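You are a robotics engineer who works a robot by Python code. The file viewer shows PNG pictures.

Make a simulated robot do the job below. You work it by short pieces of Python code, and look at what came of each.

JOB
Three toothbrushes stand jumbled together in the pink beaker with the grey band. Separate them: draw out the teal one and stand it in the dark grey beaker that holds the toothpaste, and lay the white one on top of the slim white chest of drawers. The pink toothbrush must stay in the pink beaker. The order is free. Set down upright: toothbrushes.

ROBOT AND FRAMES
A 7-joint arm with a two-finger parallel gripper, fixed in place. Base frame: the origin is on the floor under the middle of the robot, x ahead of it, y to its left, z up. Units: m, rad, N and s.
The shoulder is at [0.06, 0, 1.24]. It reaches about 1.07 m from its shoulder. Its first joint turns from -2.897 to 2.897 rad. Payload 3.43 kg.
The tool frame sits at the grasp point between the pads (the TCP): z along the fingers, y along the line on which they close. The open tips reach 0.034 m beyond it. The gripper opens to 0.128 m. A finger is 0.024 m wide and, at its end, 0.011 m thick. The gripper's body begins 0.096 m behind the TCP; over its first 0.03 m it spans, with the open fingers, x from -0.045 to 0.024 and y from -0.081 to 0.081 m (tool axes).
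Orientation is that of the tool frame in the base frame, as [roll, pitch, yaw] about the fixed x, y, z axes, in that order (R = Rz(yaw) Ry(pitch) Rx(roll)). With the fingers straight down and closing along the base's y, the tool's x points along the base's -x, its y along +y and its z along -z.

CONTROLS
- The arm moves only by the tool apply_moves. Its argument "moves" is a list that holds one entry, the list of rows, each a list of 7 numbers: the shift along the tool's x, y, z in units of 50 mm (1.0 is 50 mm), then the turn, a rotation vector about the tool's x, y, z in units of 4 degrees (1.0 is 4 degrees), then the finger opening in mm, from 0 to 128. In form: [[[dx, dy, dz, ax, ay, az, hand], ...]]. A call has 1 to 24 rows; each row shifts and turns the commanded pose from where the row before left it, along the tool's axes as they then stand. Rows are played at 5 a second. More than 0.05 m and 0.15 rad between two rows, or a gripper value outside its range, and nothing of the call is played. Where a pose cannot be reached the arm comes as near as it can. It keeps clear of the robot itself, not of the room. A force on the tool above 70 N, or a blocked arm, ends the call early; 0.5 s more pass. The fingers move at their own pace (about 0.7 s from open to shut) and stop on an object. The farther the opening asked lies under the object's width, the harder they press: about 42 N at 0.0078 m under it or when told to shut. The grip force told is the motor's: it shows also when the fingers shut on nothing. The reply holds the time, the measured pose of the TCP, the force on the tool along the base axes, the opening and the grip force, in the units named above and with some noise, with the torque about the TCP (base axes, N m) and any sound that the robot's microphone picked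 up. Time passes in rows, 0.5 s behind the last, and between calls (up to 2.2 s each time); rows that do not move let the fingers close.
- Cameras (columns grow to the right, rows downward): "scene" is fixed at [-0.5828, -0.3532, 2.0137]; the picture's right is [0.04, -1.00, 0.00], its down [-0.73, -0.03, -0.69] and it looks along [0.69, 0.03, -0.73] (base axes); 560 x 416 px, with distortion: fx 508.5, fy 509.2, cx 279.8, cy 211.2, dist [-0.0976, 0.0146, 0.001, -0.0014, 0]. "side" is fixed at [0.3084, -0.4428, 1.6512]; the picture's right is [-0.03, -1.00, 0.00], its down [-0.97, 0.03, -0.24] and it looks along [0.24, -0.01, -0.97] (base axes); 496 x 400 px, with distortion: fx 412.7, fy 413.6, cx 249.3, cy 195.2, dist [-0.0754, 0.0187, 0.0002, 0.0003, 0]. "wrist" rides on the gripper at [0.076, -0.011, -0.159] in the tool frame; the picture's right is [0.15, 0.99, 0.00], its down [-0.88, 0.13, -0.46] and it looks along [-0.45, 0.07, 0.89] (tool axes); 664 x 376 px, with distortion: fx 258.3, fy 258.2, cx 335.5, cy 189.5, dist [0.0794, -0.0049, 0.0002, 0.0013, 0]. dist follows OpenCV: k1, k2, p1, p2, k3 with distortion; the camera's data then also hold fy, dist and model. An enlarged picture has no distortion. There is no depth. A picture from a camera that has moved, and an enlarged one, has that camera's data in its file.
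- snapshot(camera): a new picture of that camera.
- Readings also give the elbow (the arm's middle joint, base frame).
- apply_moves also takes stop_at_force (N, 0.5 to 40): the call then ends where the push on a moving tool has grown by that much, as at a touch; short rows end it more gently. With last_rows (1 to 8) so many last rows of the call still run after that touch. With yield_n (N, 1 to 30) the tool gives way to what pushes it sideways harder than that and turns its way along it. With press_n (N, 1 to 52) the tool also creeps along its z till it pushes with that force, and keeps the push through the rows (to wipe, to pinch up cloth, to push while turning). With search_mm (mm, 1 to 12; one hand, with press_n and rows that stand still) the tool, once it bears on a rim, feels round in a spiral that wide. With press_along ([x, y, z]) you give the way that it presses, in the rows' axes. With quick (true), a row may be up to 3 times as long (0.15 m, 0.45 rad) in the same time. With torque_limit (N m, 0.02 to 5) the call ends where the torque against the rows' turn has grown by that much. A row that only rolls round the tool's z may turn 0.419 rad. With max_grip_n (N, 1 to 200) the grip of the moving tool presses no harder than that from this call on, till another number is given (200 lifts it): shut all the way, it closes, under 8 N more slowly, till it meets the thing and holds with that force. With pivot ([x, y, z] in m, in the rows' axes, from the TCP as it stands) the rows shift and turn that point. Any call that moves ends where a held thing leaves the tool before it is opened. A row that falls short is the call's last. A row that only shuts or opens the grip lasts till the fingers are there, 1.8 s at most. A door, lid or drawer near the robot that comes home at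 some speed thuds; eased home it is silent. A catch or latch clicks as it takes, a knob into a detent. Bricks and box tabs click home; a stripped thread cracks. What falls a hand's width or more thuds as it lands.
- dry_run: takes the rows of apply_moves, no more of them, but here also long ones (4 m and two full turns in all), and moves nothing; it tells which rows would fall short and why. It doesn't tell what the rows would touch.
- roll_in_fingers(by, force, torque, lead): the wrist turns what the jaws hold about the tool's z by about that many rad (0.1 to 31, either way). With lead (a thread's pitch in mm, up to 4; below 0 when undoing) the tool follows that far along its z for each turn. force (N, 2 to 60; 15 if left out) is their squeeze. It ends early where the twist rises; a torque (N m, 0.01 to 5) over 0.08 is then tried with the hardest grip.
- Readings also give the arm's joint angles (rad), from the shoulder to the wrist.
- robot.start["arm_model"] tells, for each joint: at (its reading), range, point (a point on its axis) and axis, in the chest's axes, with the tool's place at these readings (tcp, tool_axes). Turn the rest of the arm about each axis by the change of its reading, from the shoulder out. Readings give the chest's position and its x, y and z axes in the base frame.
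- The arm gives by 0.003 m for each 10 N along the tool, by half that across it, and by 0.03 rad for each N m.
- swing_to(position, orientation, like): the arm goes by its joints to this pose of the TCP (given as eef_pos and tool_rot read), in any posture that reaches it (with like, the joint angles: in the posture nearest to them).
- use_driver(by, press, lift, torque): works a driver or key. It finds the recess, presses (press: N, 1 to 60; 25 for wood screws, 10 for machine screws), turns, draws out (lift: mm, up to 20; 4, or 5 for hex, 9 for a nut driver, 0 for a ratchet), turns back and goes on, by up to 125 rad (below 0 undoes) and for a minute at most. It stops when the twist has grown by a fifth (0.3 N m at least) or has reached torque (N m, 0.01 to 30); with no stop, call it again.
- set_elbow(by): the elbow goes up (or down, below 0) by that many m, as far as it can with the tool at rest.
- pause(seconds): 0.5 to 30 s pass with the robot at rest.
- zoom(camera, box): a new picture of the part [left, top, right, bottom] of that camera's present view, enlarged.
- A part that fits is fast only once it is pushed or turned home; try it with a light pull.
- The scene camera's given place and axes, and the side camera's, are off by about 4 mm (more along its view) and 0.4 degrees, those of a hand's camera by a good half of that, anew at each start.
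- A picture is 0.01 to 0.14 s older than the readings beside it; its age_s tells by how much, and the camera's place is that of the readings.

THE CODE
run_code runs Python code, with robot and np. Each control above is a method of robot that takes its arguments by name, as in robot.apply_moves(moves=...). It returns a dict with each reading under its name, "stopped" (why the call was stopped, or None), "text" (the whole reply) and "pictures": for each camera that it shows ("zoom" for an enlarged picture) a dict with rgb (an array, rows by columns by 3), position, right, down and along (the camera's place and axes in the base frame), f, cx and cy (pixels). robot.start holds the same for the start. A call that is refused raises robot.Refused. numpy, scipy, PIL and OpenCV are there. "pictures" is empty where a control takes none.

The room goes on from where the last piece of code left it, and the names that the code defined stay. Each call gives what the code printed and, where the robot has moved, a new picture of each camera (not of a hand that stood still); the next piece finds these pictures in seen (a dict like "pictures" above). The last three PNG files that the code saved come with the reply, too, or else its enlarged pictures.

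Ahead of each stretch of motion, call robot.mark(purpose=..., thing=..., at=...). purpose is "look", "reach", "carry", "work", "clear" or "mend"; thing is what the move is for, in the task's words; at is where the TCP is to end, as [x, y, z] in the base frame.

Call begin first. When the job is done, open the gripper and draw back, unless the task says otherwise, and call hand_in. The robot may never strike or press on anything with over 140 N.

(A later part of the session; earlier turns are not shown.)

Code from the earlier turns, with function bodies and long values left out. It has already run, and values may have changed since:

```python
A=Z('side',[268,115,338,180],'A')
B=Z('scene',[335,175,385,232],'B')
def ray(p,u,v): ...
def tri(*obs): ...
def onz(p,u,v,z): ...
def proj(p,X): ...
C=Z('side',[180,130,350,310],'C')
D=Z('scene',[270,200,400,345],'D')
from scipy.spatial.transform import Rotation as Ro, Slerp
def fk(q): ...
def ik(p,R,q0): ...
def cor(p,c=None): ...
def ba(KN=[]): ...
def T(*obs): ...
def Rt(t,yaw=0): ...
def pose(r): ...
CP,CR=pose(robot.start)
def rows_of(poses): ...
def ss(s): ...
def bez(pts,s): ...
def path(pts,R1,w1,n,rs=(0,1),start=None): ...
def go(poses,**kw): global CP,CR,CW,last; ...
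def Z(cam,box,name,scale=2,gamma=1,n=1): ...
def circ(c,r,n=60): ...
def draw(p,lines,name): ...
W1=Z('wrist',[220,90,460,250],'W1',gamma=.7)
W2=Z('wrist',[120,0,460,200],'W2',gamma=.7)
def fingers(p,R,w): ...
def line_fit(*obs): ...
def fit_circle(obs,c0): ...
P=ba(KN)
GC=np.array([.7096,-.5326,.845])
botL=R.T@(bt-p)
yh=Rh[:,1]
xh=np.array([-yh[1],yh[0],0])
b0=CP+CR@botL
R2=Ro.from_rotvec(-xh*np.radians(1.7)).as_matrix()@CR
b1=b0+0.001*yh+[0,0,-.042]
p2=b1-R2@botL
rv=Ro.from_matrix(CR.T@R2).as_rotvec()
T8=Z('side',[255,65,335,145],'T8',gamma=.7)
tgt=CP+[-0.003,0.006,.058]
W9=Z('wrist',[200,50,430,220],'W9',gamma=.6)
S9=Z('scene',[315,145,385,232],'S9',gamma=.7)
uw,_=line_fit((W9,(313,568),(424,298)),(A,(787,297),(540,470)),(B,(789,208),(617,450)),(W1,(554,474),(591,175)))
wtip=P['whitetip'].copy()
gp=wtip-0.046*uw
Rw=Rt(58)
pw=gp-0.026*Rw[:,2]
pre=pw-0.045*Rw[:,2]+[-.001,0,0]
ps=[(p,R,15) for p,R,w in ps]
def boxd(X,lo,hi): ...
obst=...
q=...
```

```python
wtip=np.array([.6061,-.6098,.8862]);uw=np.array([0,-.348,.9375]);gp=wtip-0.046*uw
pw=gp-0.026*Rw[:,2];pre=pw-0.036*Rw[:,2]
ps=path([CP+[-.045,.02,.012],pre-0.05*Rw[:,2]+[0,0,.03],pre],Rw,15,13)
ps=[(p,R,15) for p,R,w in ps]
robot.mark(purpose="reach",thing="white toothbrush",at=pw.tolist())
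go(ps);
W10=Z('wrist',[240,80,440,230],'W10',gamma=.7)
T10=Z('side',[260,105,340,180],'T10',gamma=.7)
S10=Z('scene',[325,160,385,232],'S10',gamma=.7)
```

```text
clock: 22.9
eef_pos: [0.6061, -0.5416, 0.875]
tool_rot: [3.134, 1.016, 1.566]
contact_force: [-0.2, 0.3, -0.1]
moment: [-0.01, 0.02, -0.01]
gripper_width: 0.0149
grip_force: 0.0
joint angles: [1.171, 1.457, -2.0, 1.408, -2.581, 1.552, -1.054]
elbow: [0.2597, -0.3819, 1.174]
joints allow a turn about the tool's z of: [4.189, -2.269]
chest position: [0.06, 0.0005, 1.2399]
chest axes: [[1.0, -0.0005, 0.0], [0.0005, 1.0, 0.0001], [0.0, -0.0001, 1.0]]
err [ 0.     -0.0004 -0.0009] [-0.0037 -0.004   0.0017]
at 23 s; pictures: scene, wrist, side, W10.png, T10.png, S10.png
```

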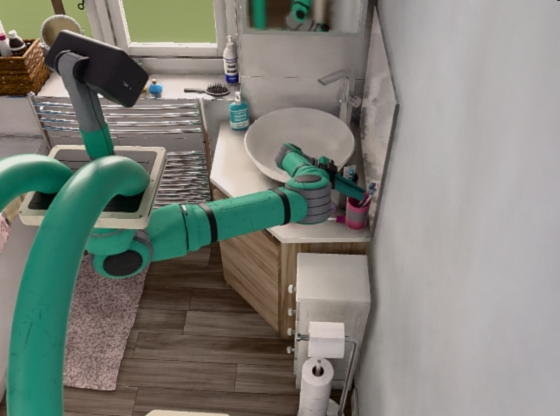

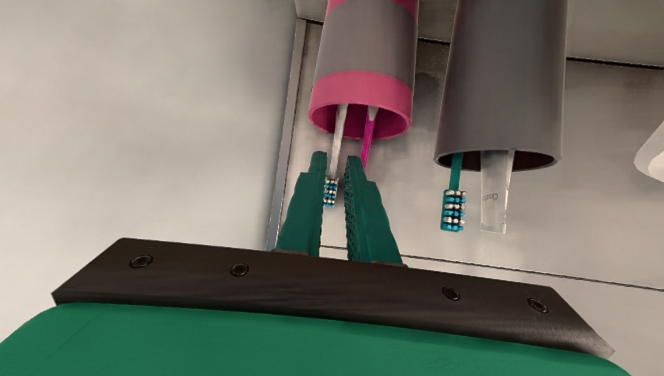

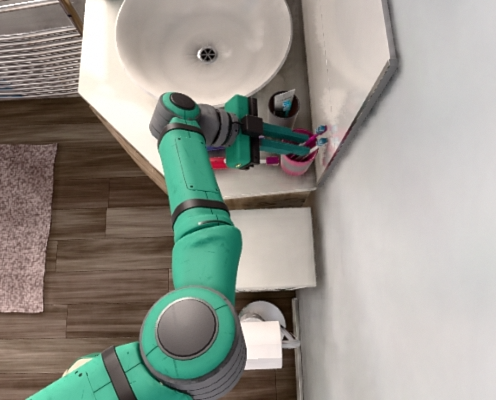

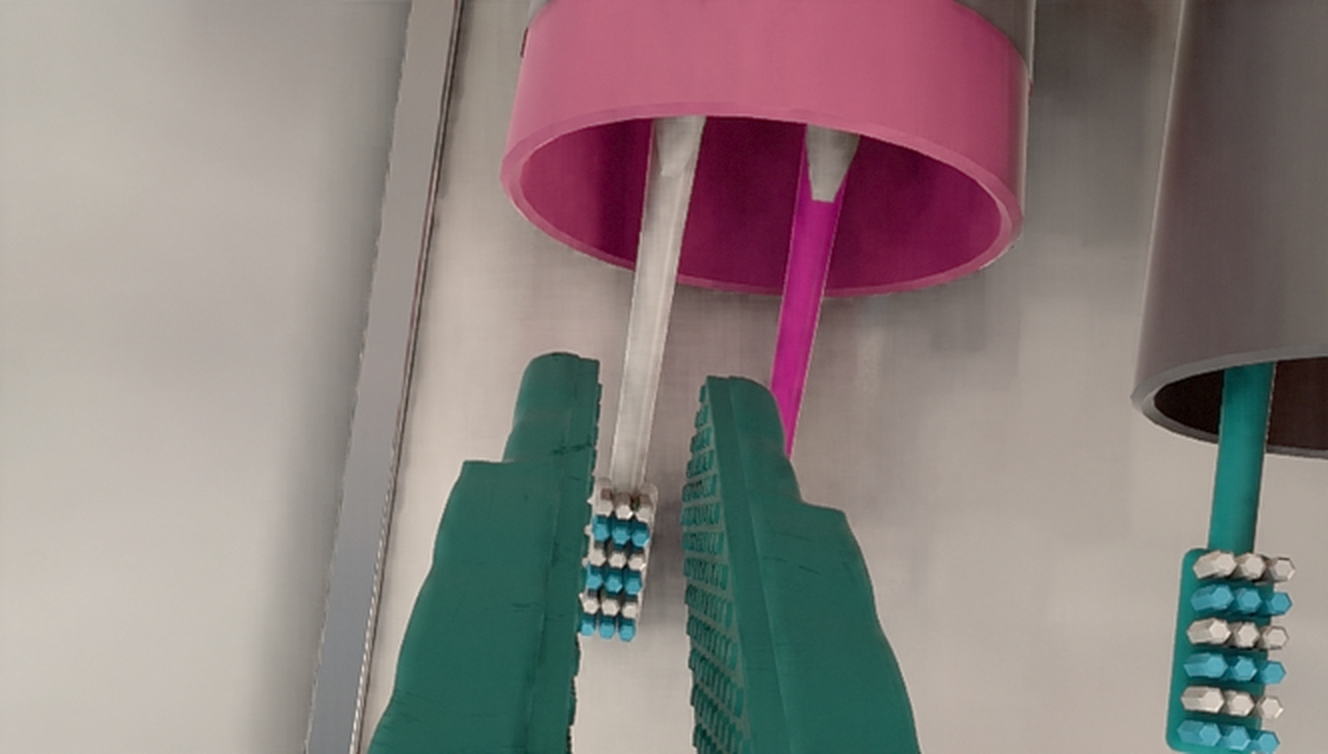

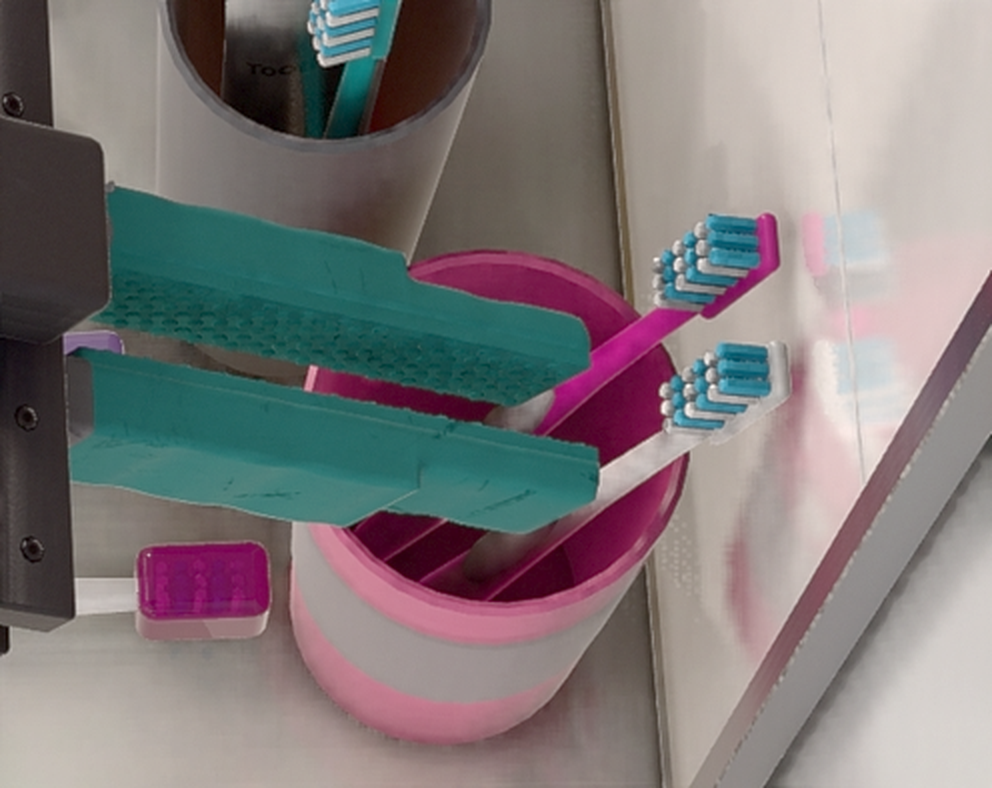

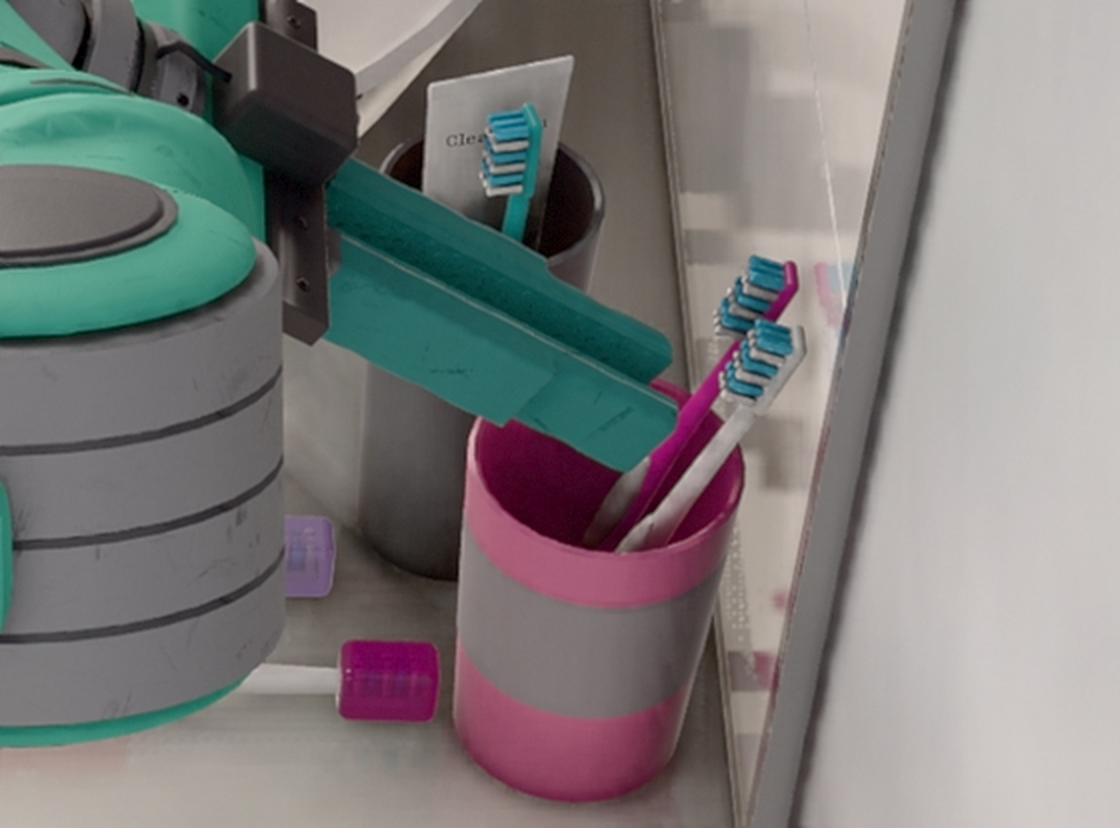

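```python
p,R=pose(last)
def onplane(pic,u,v,X0,n):
    o,d=ray(cor(pic),u,v);return o+d*((X0-o)@n)/(d@n)
nb=np.array([0,.9375,.348])
for n,uv in [('wneck',(643,365)),('wneckL',(624,365)),('wneckR',(662,368)),('wheadbase',(627,484)),('wrim',(657,275)),('pneckL',(772,380)),('pneck',(790,383))]:
    X=onplane(W10,*uv,wtip,nb);print(n,X.round(4),(R.T@(X-p)).round(4),round((wtip-X)@uw,4))
for uv in[(599,362),(707,377),(778,398),(520,378)]:
    X=onplane(W10,*uv,p+R@[.0115,0,0],R[:,0]);print((R.T@(X-p)).round(4))
print('headbase',T((W10,627,484),(T10,708,425),(S10,748,406)))
print('teal tip',T((W9,768,447),(S10,534,113)))
for pic,n in((W10,'a'),(T10,'b'),(S10,'c')): draw(pic,fingers(pw,Rw,.015)+[[wtip,wtip-.185*uw]],n)
```

```text
wneck [ 0.606  -0.5932  0.8414] [ 0.0014 -0.0004  0.0615] 0.0478
wneckL [ 0.6026 -0.5933  0.8418] [ 0.0009 -0.0037  0.0614] 0.0473
wneckR [ 0.6094 -0.5932  0.8414] [0.0014 0.0031 0.0615] 0.0477
wheadbase [ 0.6062 -0.6008  0.8619] [-0.02   -0.0001  0.0572] 0.0259
wrim [ 0.6061 -0.5876  0.8265] [ 0.017  -0.0002  0.0647] 0.0637
pneckL [ 0.6292 -0.593   0.8409] [0.002  0.0229 0.0617] 0.0484
pneck [ 0.6325 -0.593   0.8409] [0.0019 0.0262 0.0617] 0.0483
[ 0.0115 -0.0085  0.0306]
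[0.0115 0.0082 0.0309]
[0.0115 0.0189 0.0261]
[ 0.0115 -0.0196  0.0188]
headbase (array([ 0.6052, -0.5995,  0.8613]), [0.0012, 0.0006, 0.0011])
teal tip (array([ 0.6861, -0.5388,  0.896 ]), [0.0008, 0.0008])
at 23 s; pictures: a.png, b.png, c.png
```

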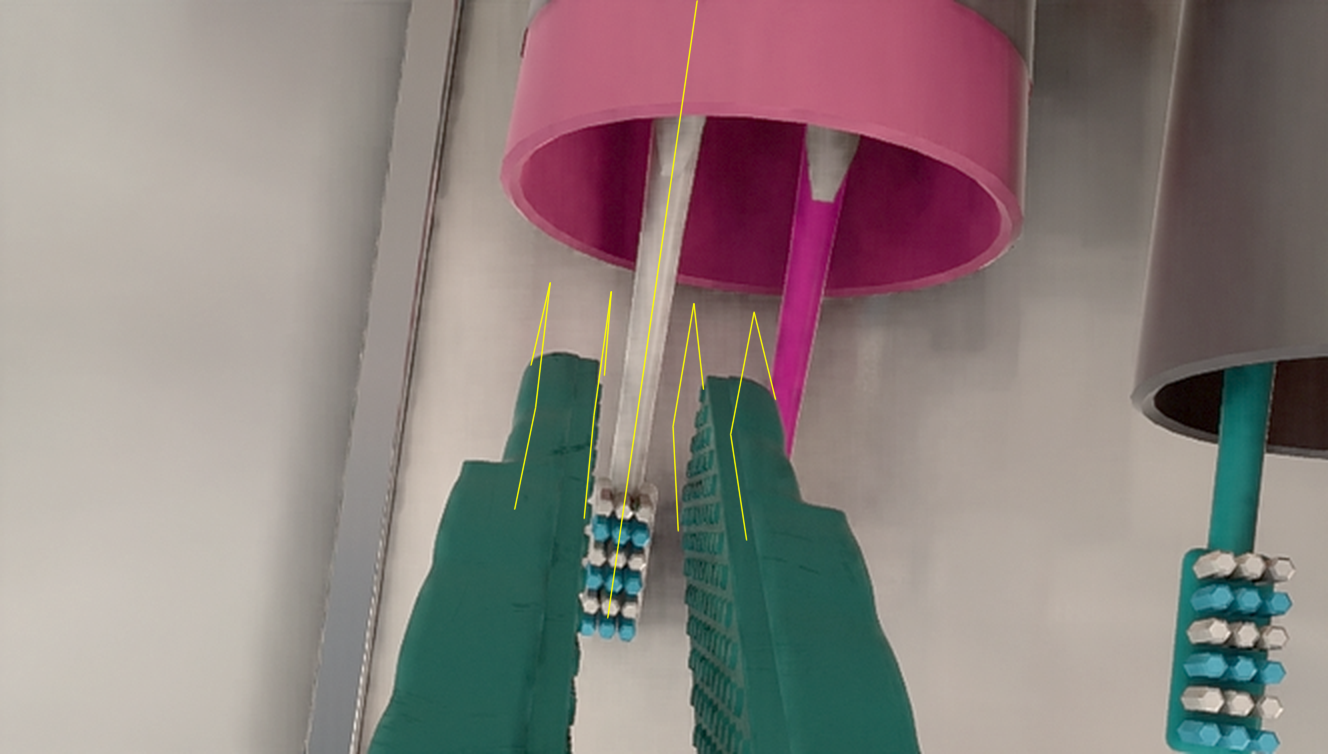

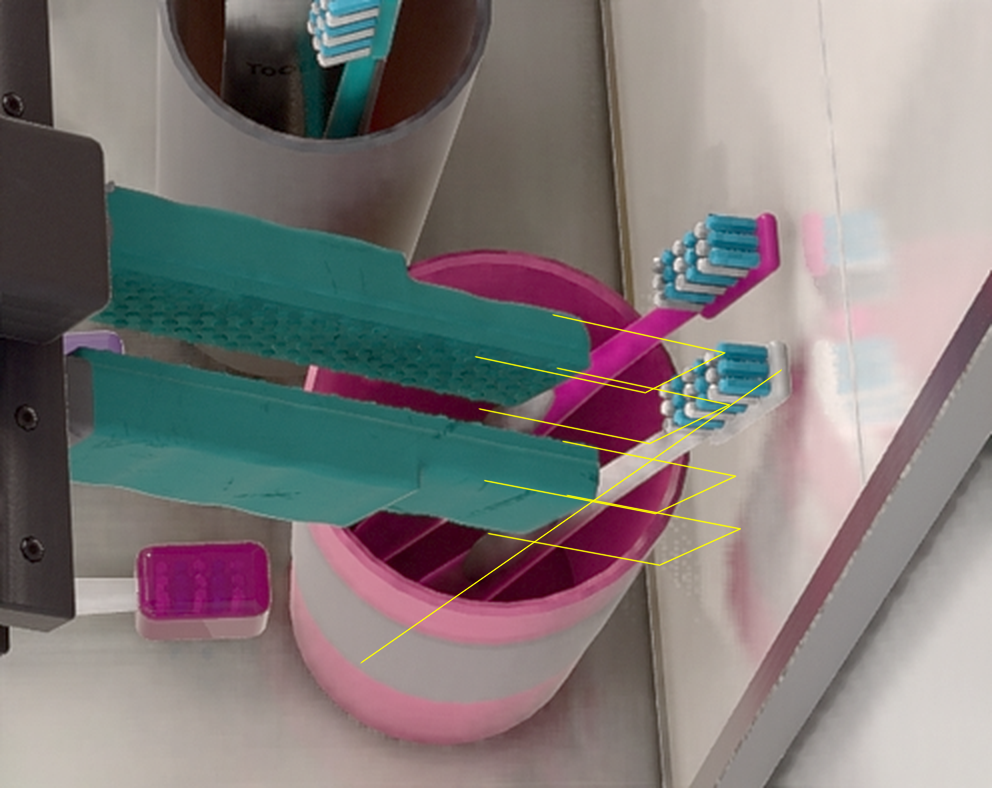

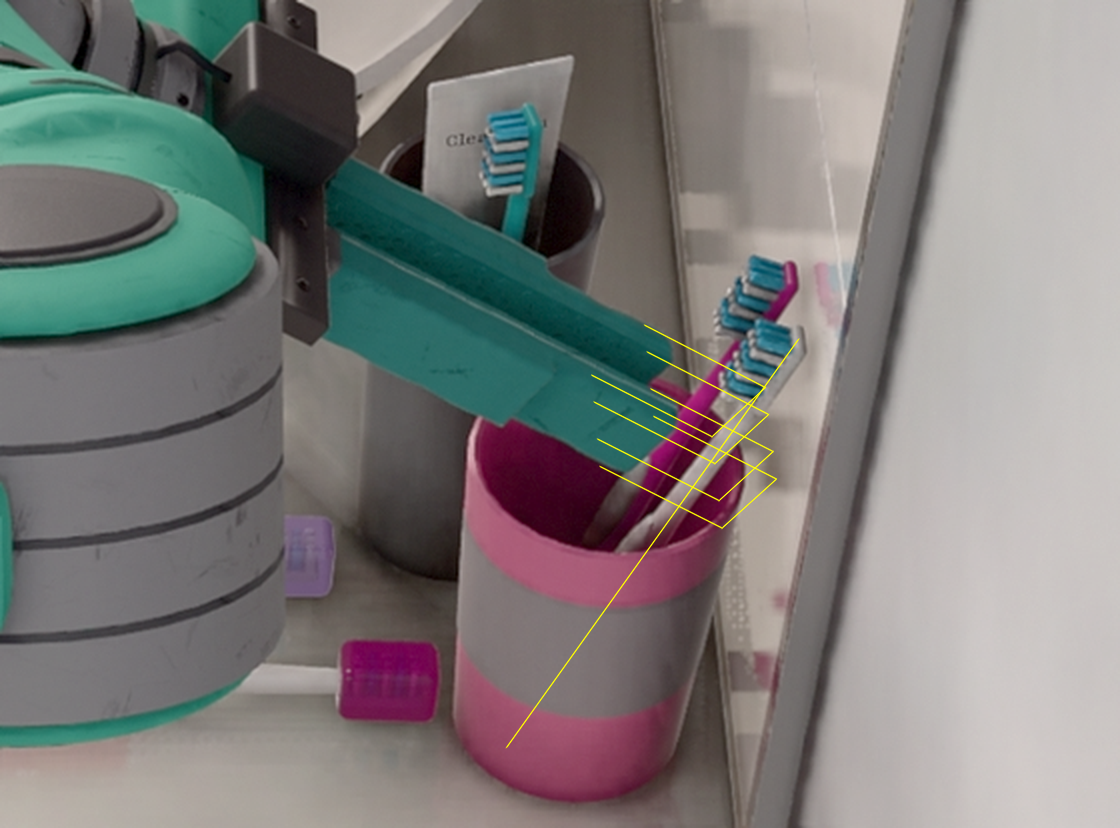

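```python
pw2=pw-0.0015*Rw[:,2]-0.001*Rw[:,0]+[-.0003,0,0]
robot.mark(purpose="reach",thing="white toothbrush",at=pw2.tolist())
ps=path([pw2],Rw,15,6)
go(ps);
if np.linalg.norm(last['contact_force'])<3.5:
    go([(CP,CR,0)],max_grip_n=30)
pG,RG=pose(last)
W11=Z('wrist',[240,80,440,230],'W11',gamma=.7)
T11=Z('side',[260,105,340,180],'T11',gamma=.7)
S11=Z('scene',[325,160,385,232],'S11',gamma=.7)
```

```text
clock: 24.4
eef_pos: [0.6064, -0.5707, 0.858]
tool_rot: [3.138, 1.014, 1.566]
contact_force: [-0.3, -1.0, -0.2]
moment: [-0.01, -0.03, 0.01]
gripper_width: 0.0149
grip_force: 0.1
joint angles: [1.173, 1.436, -2.021, 1.321, -2.592, 1.471, -1.077]
elbow: [0.2609, -0.3811, 1.1649]
joints allow a turn about the tool's z of: [4.189, -2.094]
chest position: [0.0601, 0.0005, 1.2399]
chest axes: [[1.0, -0.0001, 0.0001], [0.0001, 1.0, 0.0001], [-0.0001, -0.0001, 1.0]]
err [ 0.0006  0.0003 -0.0005] [-0.0017 -0.0019 -0.0017]
clock: 25.6
eef_pos: [0.6056, -0.5715, 0.8593]
tool_rot: [3.13, 1.014, 1.561]
contact_force: [-0.3, -0.5, 0.0]
mean force: [0.27, 0.0, 0.88]
moment: [0.01, -0.03, 0.05]
gripper_width: 0.0049
grip_force: 25.0
joint angles: [1.175, 1.438, -2.019, 1.323, -2.592, 1.47, -1.075]
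elbow: [0.2583, -0.3808, 1.1678]
joints allow a turn about the tool's z of: [4.189, -2.094]
chest position: [0.0601, 0.0005, 1.2399]
chest axes: [[1.0, -0.0001, 0.0001], [0.0001, 1.0, 0.0001], [-0.0001, -0.0001, 1.0]]
err [-0.0002 -0.0005  0.0008] [-0.0017 -0.0061  0.    ]
at 26 s; pictures: scene, wrist, side, W11.png, T11.png, S11.png
```

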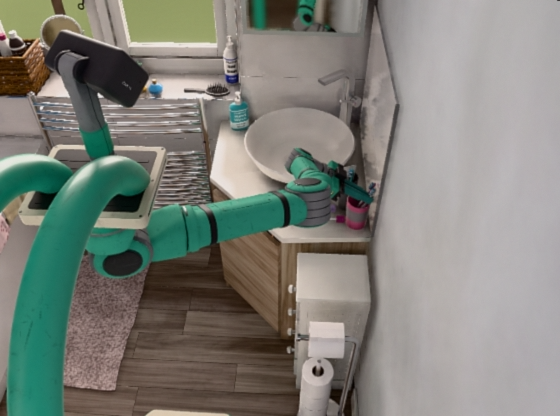

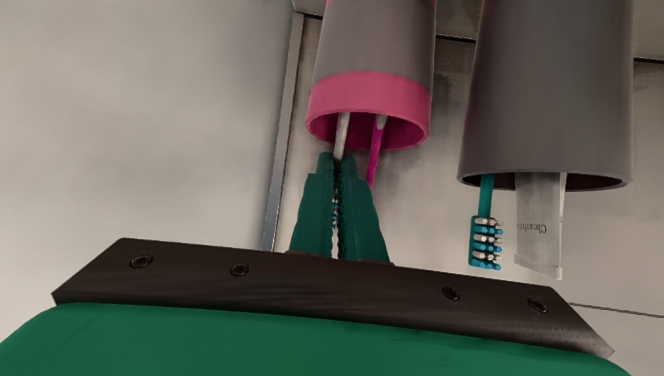

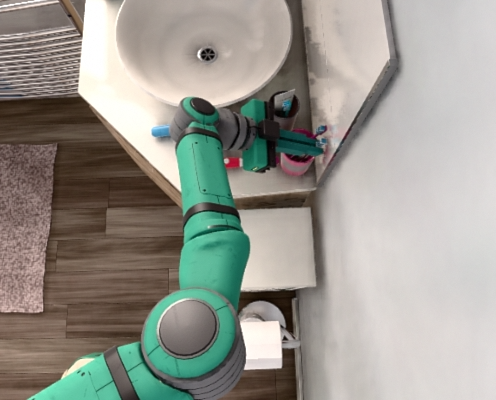

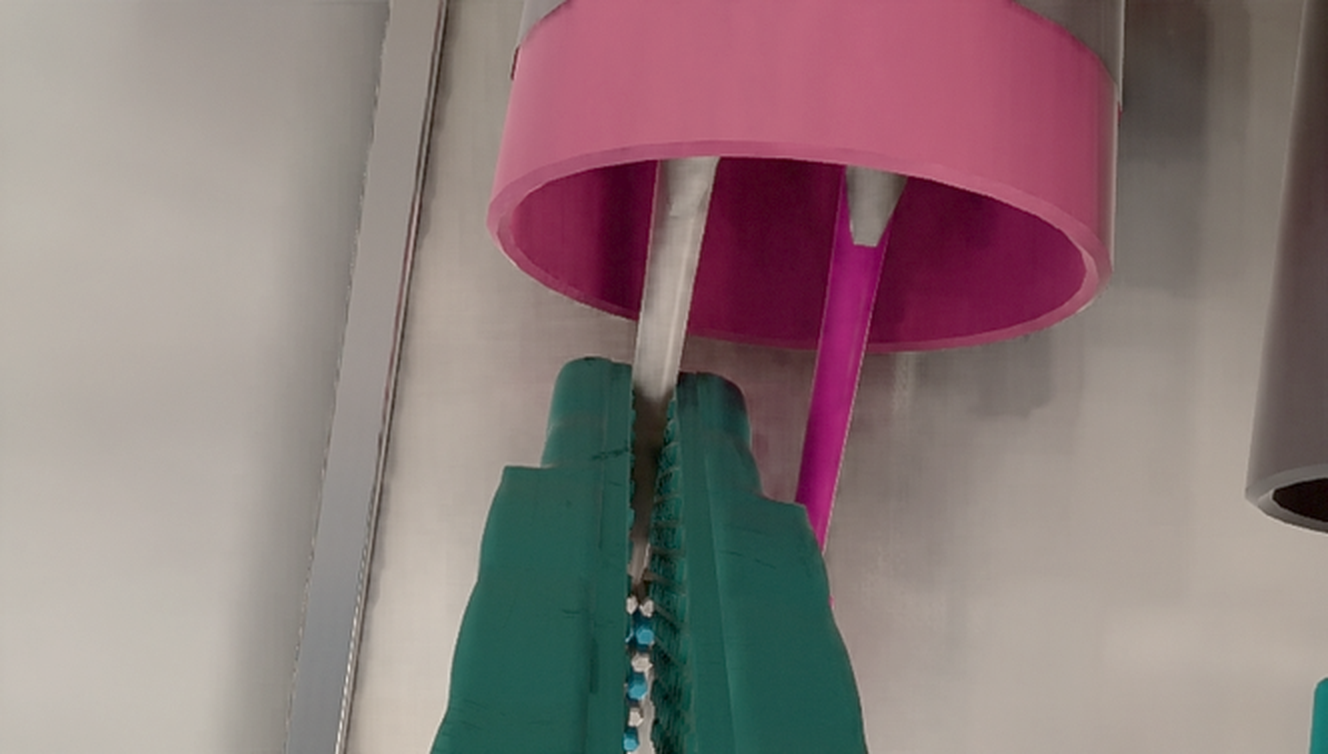

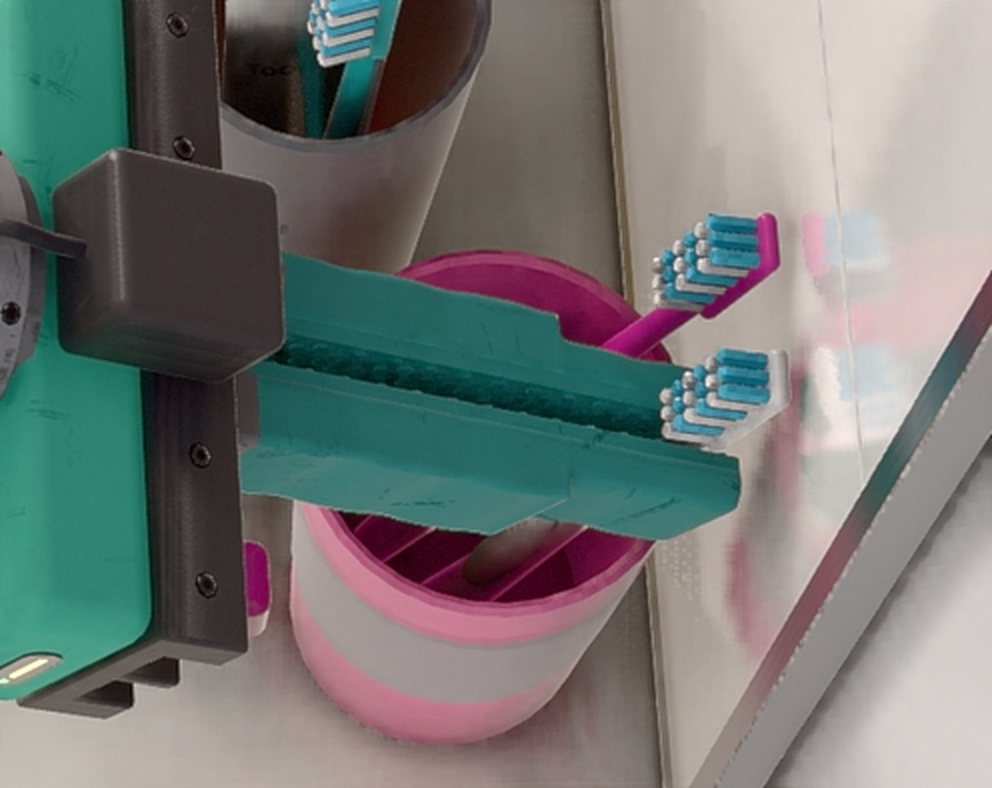

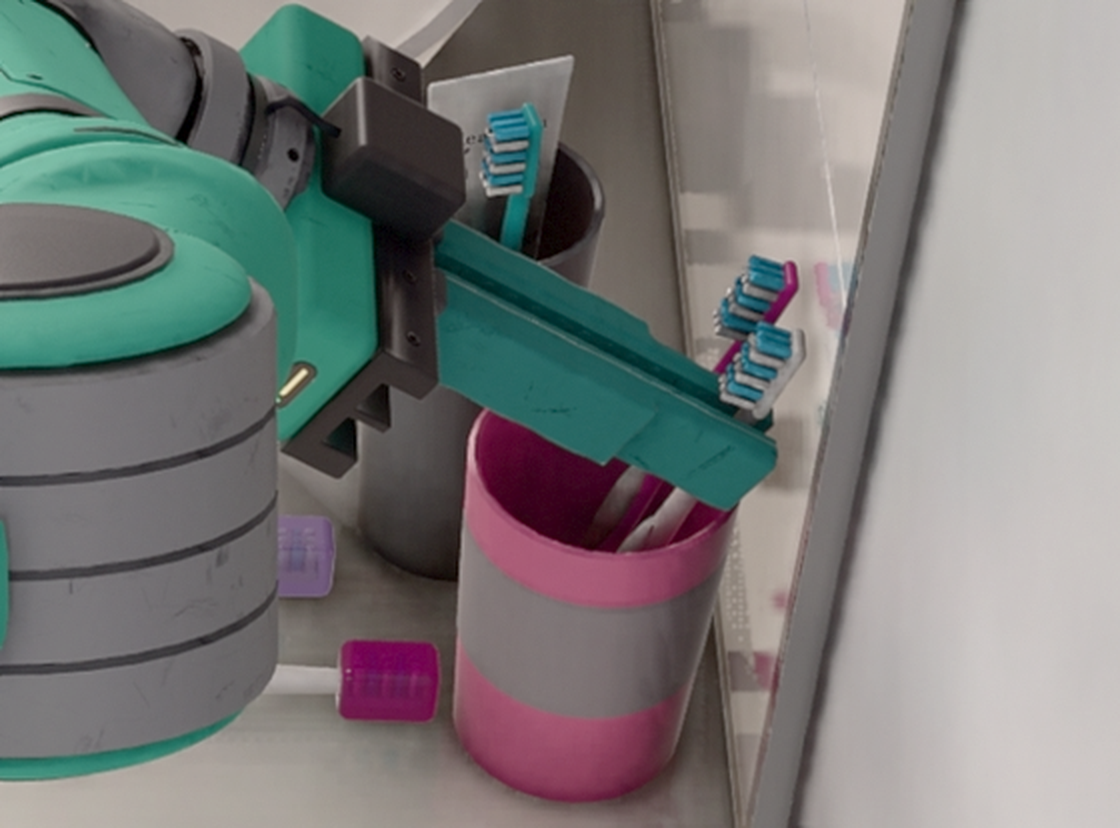

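```python
wt,e=T((T11,781,380),(S11,798,343));print(wt,e)
uw=np.array([-.005,-.363,.932]);uw/=np.linalg.norm(uw)
tipL=RG.T@(np.array([.605,-.6098,.8862])-pG);uL=RG.T@uw;endL=tipL-.184*uL;midL=tipL-.092*uL;print(tipL,uL,endL)
pic0=robot.start['pictures']
print('roll',tri((pic0['side'],258,345),(pic0['scene'],327,330)))
Rl=Rt(-7.5,-48);CT=.658
pl=np.array([.425,-.467,CT+.0095])-Rl@midL;print(pl,pl+Rl@tipL,pl+Rl@endL)
hov=pl+[0,0,.035]
from scipy.interpolate import PchipInterpolator
ts=[-1,0,4,8,11,15,20,24,25]
K_=np.array([np.r_[CP,58,0],np.r_[CP,58,0],np.r_[CP+[0,.002,.05],58,0],np.r_[CP+[-.001,.004,.128],58,0],np.r_[CP+[-.035,.05,.152],50,-6],np.r_[.465,-.485,.945,24,-26],np.r_[hov+[.008,.003,.06],-4,-46],np.r_[hov,-7.5,-48],np.r_[hov,-7.5,-48]])
f=PchipInterpolator(ts,K_)
ps=[(f(i)[:3],Rt(*f(i)[3:]),0) for i in range(1,25)]
import itertools
body=np.array([list(c) for lo,hi in(([-.012,-.02,-.096],[.012,.02,.034]),([-.024,-.081,-.16],[.024,.081,-.096]),([-.06,-.025,-.16],[0,.025,-.096]),([-.05,-.05,-.3],[.05,.05,-.16])) for c in itertools.product(*zip(lo,hi))])
q=np.array(last['joint angles'])
for p,R,w in ps:
    q,e=ik(p,R,q);Bd=p+body@R.T
    print(p.round(3),'end',(p+R@endL).round(3),'tip',(p+R@tipL).round(3),'ymin',Bd[8:,1].min().round(3),'zmin',Bd[:,2].min().round(3),fk(q)[2][3].round(2))
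r_=np.array(rows_of(ps));print(np.linalg.norm(r_[:,:3],axis=1).max(),np.linalg.norm(r_[:,3:6],axis=1).max()*4)
print(robot.dry_run(moves=[rows_of(ps)])['text'])
```

```text
[ 0.6039 -0.6095  0.8865] [0.0001, 0.0001]
[-0.04307933 -0.00043693  0.01829866] [-9.82869319e-01  6.93105369e-04 -1.84302526e-01] [ 0.13776863 -0.00056446  0.05221032]
roll (array([ 0.2017, -0.4612,  0.6748]), [0.0024, 0.0024])
[ 0.38703242 -0.50185992  0.69627316] [ 0.35677473 -0.52851611  0.67250808] [ 0.49322527 -0.40548389  0.66249192]
[ 0.606 -0.571  0.863] end [ 0.605 -0.542  0.719] tip [ 0.605 -0.609  0.89 ] ymin -0.521 zmin 0.835 [ 0.26 -0.38  1.17]
[ 0.606 -0.57   0.876] end [ 0.605 -0.542  0.731] tip [ 0.605 -0.609  0.903] ymin -0.521 zmin 0.848 [ 0.26 -0.38  1.18]
[ 0.606 -0.57   0.892] end [ 0.605 -0.541  0.748] tip [ 0.605 -0.608  0.919] ymin -0.52 zmin 0.864 [ 0.25 -0.39  1.19]
[ 0.606 -0.569  0.908] end [ 0.605 -0.54   0.764] tip [ 0.605 -0.607  0.935] ymin -0.519 zmin 0.88 [ 0.25 -0.39  1.2 ]
[ 0.606 -0.569  0.927] end [ 0.605 -0.54   0.783] tip [ 0.605 -0.607  0.954] ymin -0.519 zmin 0.899 [ 0.25 -0.39  1.21]
[ 0.606 -0.568  0.95 ] end [ 0.605 -0.54   0.805] tip [ 0.605 -0.607  0.976] ymin -0.519 zmin 0.921 [ 0.25 -0.39  1.22]
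[ 0.605 -0.568  0.971] end [ 0.605 -0.539  0.826] tip [ 0.605 -0.606  0.998] ymin -0.518 zmin 0.943 [ 0.24 -0.4   1.23]
[ 0.605 -0.567  0.986] end [ 0.604 -0.538  0.842] tip [ 0.604 -0.605  1.013] ymin -0.517 zmin 0.958 [ 0.24 -0.4   1.24]
[ 0.599 -0.557  0.998] end [ 0.599 -0.525  0.854] tip [ 0.598 -0.596  1.024] ymin -0.51 zmin 0.969 [ 0.24 -0.4   1.25]
[ 0.586 -0.538  1.007] end [ 0.588 -0.498  0.865] tip [ 0.584 -0.578  1.031] ymin -0.497 zmin 0.977 [ 0.23 -0.4   1.26]
[ 0.571 -0.521  1.01 ] end [ 0.575 -0.473  0.871] tip [ 0.566 -0.562  1.032] ymin -0.489 zmin 0.979 [ 0.22 -0.4   1.26]
[ 0.549 -0.509  1.004] end [ 0.559 -0.449  0.87 ] tip [ 0.541 -0.552  1.022] ymin -0.488 zmin 0.972 [ 0.21 -0.41  1.26]
[ 0.519 -0.497  0.988] end [ 0.539 -0.424  0.862] tip [ 0.507 -0.541  1.001] ymin -0.492 zmin 0.954 [ 0.18 -0.42  1.24]
[ 0.489 -0.488  0.967] end [ 0.521 -0.403  0.852] tip [ 0.472 -0.532  0.973] ymin -0.5 zmin 0.932 [ 0.15 -0.43  1.22]
[ 0.465 -0.485  0.945] end [ 0.51  -0.391  0.841] tip [ 0.444 -0.527  0.946] ymin -0.51 zmin 0.909 [ 0.12 -0.43  1.2 ]
[ 0.446 -0.486  0.919] end [ 0.505 -0.387  0.828] tip [ 0.422 -0.526  0.914] ymin -0.523 zmin 0.883 [ 0.1  -0.43  1.17]
[ 0.429 -0.489  0.885] end [ 0.502 -0.387  0.809] tip [ 0.402 -0.526  0.875] ymin -0.542 zmin 0.85 [ 0.07 -0.43  1.14]
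[ 0.413 -0.493  0.85 ] end [ 0.5   -0.391  0.788] tip [ 0.384 -0.527  0.834] ymin -0.559 zmin 0.815 [ 0.04 -0.42  1.11]
[ 0.402 -0.497  0.817] end [ 0.498 -0.397  0.767] tip [ 0.371 -0.527  0.797] ymin -0.572 zmin 0.782 [ 0.02 -0.41  1.09]
[ 0.395 -0.499  0.791] end [ 0.496 -0.4    0.749] tip [ 0.365 -0.528  0.77 ] ymin -0.584 zmin 0.757 [ 0.01 -0.4   1.07]
[ 0.392 -0.5    0.771] end [ 0.495 -0.402  0.732] tip [ 0.362 -0.528  0.748] ymin -0.59 zmin 0.736 [ 0.01 -0.39  1.06]
[ 0.389 -0.501  0.751] end [ 0.494 -0.404  0.715] tip [ 0.359 -0.528  0.728] ymin -0.594 zmin 0.716 [ 0.01 -0.39  1.05]
[ 0.388 -0.502  0.737] end [ 0.493 -0.405  0.702] tip [ 0.357 -0.528  0.713] ymin -0.597 zmin 0.702 [ 0.01 -0.38  1.04]
[ 0.387 -0.502  0.731] end [ 0.493 -0.405  0.697] tip [ 0.357 -0.529  0.708] ymin -0.598 zmin 0.696 [ 0.01 -0.38  1.04]
0.7809029741435841 9.352544425068489
every row is in reach
at 26 s; pictures: scene, wrist, side
```

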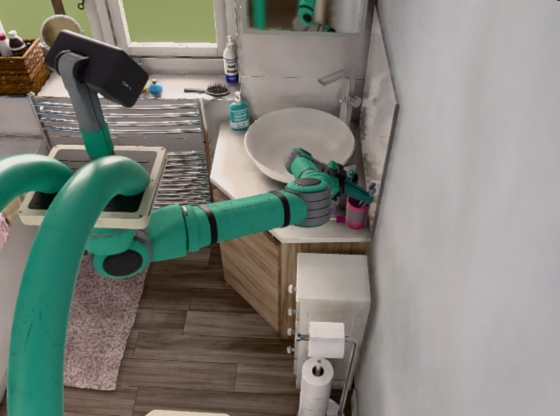

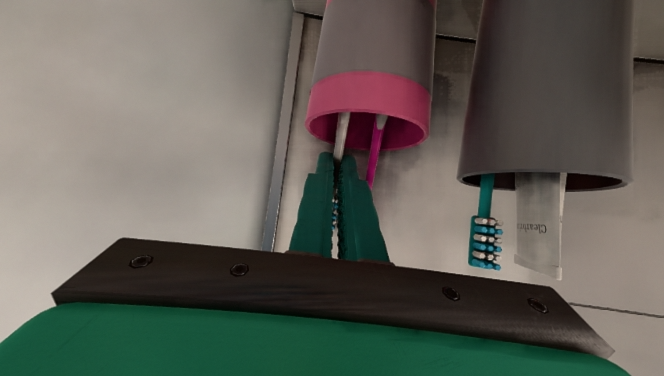

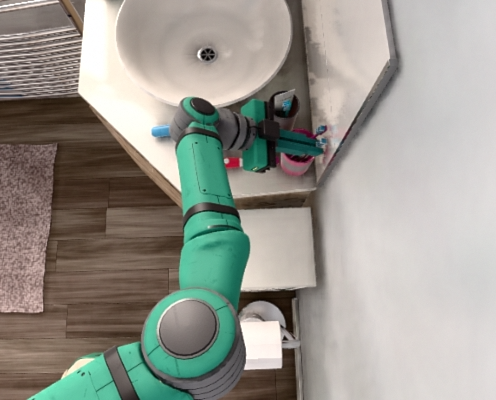

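```python
pl=np.array([.425,-.461,CT+.0095])-Rl@midL;hov=pl+[0,0,.035]
ts=[-1,0,4,8,11,15,20,24,25]
K_=np.array([np.r_[CP,58,0],np.r_[CP,58,0],np.r_[CP+[0,.002,.053],58,0],np.r_[CP+[-.001,.003,.135],58,0],np.r_[CP+[-.032,.045,.165],49,-6],np.r_[.47,-.482,.955,26,-23],np.r_[hov+[.012,.003,.068],0,-42.5],np.r_[hov,-7.5,-48],np.r_[hov,-7.5,-48]])
f=PchipInterpolator(ts,K_)
ps=[(f(i)[:3],Rt(*f(i)[3:]),0) for i in range(1,25)]
r_=np.array(rows_of(ps));print(np.linalg.norm(r_[:,:3],axis=1).max(),np.linalg.norm(r_[:,3:6],axis=1).max()*4)
robot.mark(purpose="carry",thing="white toothbrush",at=pl.tolist())
go(ps);
W12=Z('wrist',[130,0,530,240],'W12',gamma=1)
T12=Z('side',[190,110,350,310],'T12',gamma=1)
S12=Z('scene',[280,200,390,310],'S12',gamma=.9)
```

```text
0.7792999090200735 7.930868826182405
clock: 30.9
eef_pos: [0.3881, -0.4959, 0.7315]
tool_rot: [3.132, -0.126, 0.738]
contact_force: [-0.3, 0.5, 0.4]
moment: [-0.03, 0.01, -0.01]
gripper_width: 0.0049
grip_force: 24.2
joint angles: [1.812, 1.147, -1.717, 1.51, -1.887, 1.335, -0.993]
elbow: [0.005, -0.3894, 1.0565]
joints allow a turn about the tool's z of: [4.363, -1.92]
chest position: [0.0599, 0.0005, 1.24]
chest axes: [[1.0, -0.0005, 0.0001], [0.0005, 1.0, 0.0001], [-0.0001, -0.0001, 1.0]]
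err [ 0.0011 -0.      0.0002] [-0.0103 -0.0028  0.0037]
at 31 s; pictures: scene, wrist, side, W12.png, T12.png, S12.png
```

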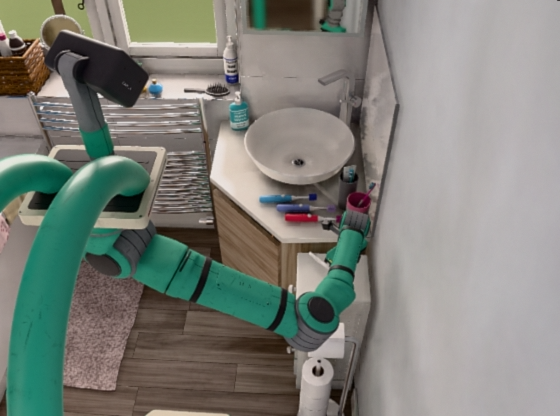

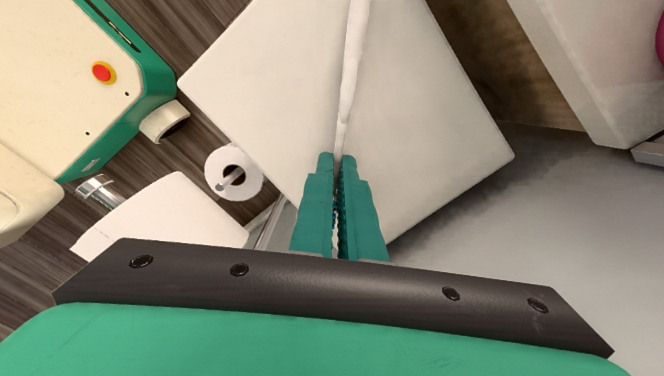

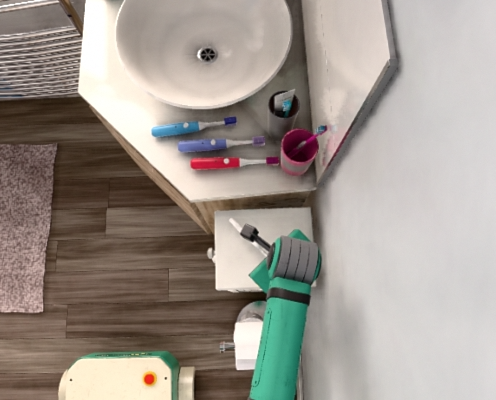

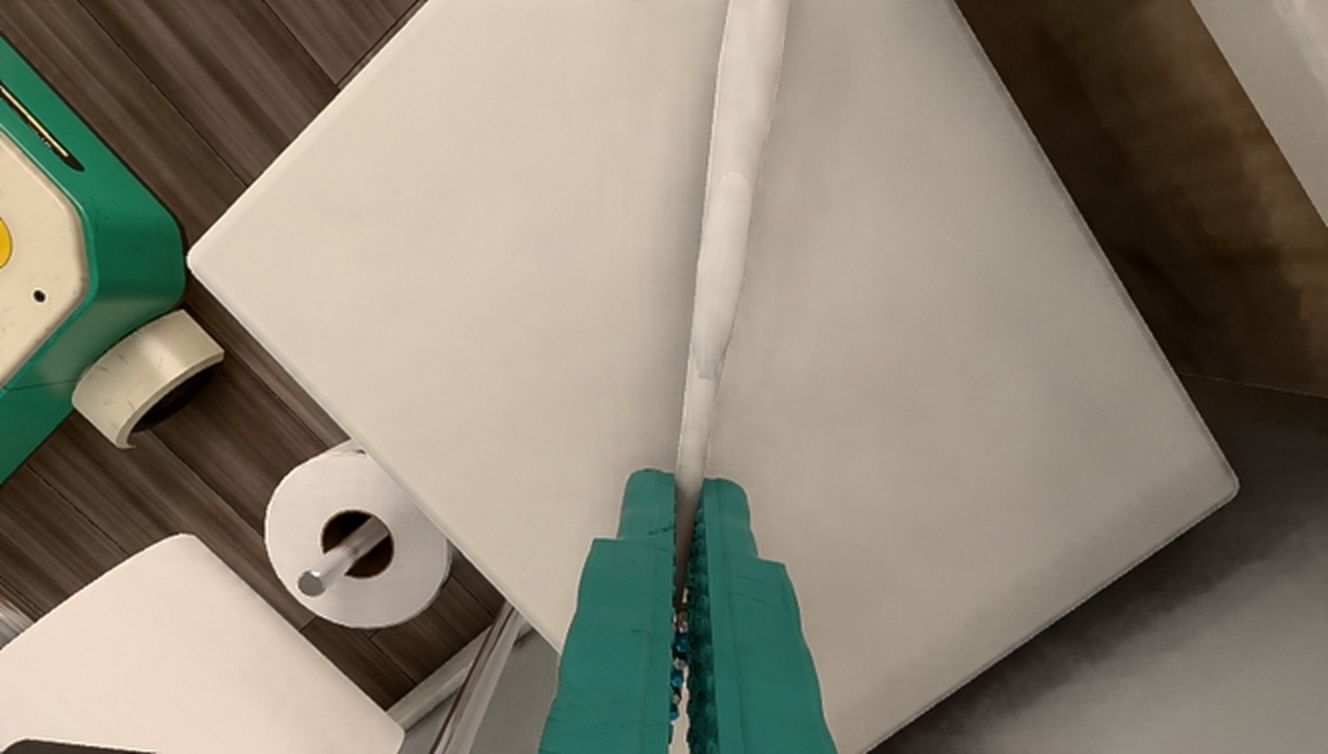

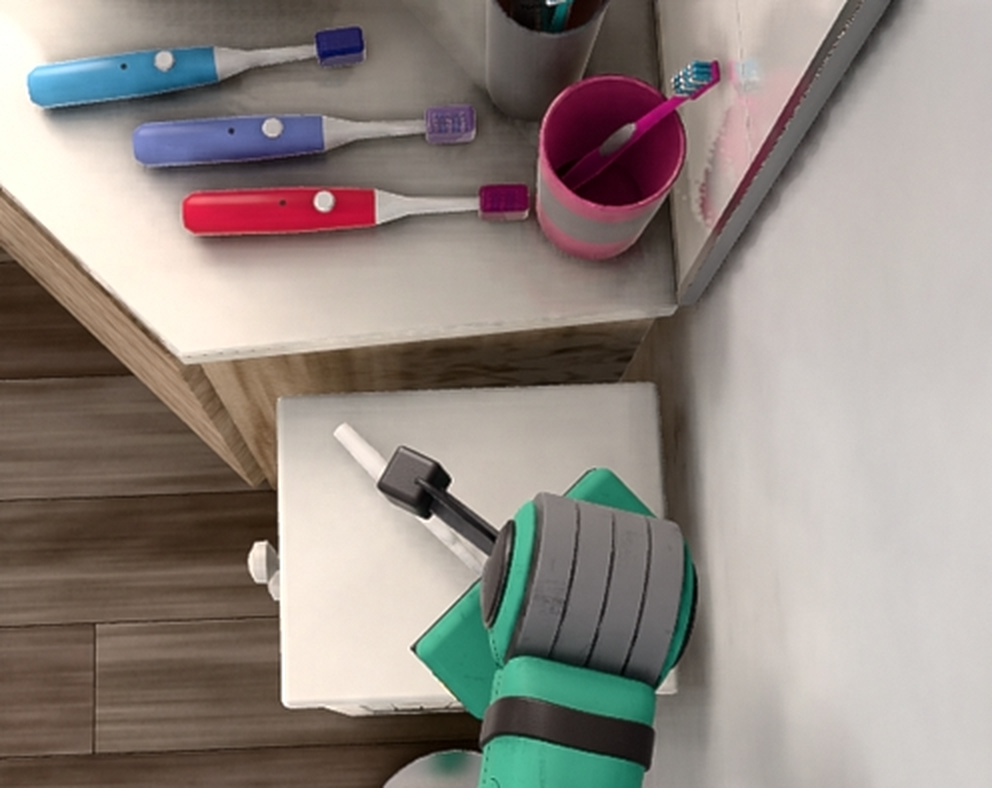

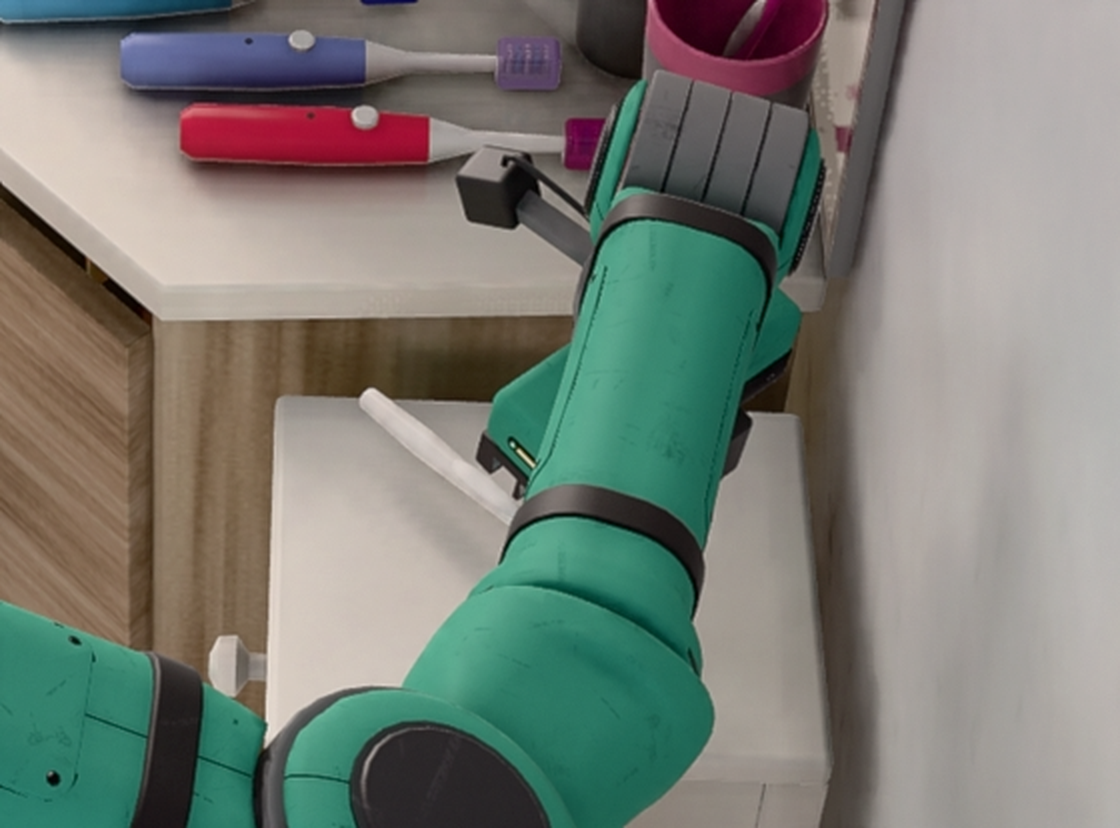

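```python
p,R=pose(last)
print('end',T((T12,339,428),(S12,366,394)),p+R@endL)
print('NL',T((C,281,694),(D,337,559),(W12,192,256)),'FR',T((C,695,338),(D,738,313),(W12,1238,486),(W2,609,241)))
print('lowest finger',min((p+R@[x,y,.034])[2] for x in(-.012,.012) for y in(-.014,.014)))
```

```text
end (array([ 0.4918, -0.4046,  0.6955]), [0.0002, 0.0002]) [ 0.49402688 -0.39948107  0.69701354]
NL (array([ 0.332 , -0.3651,  0.6575]), [0.0004, 0.0009, 0.0013]) FR (array([ 0.5192, -0.6028,  0.6571]), [0.0007, 0.0002, 0.0009, 0.0005])
lowest finger 0.6961298541433594
at 31 s; pictures: none, as the robot has not moved
```

```python
tgt=CP+[0.001,0,-.037]
robot.mark(purpose="carry",thing="white toothbrush",at=tgt.tolist())
ps=[(CP+(tgt-CP)*s,CR,0) for s in(.1,.23,.36,.49,.62,.74,.85,.93,.98,1)]
go(ps,stop_at_force=3);
W13=Z('wrist',[200,40,480,260],'W13')
S13=Z('scene',[290,235,375,305],'S13')
```

```text
clock: 33.1
eef_pos: [0.3884, -0.4967, 0.7008]
tool_rot: [3.133, -0.128, 0.736]
contact_force: [-0.4, -0.1, -0.1]
moment: [-0.03, 0.02, 0.0]
gripper_width: 0.0049
grip_force: 24.8
joint angles: [1.801, 1.107, -1.73, 1.457, -1.915, 1.304, -1.023]
elbow: [0.0096, -0.3868, 1.0379]
joints allow a turn about the tool's z of: [4.363, -1.92]
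chest position: [0.06, 0.0005, 1.24]
chest axes: [[1.0, -0.0001, 0.0001], [0.0001, 1.0, 0.0001], [-0.0001, -0.0001, 1.0]]
stopped in row 9: the force on the tool changed by as much as was asked; the commanded pose now lies on the row's line, as far along as the tool got
err [ 0.0004 -0.0008  0.0065] [-0.0083 -0.0036  0.0019]
at 33 s; pictures: scene, wrist, side, W13.png, S13.png
```

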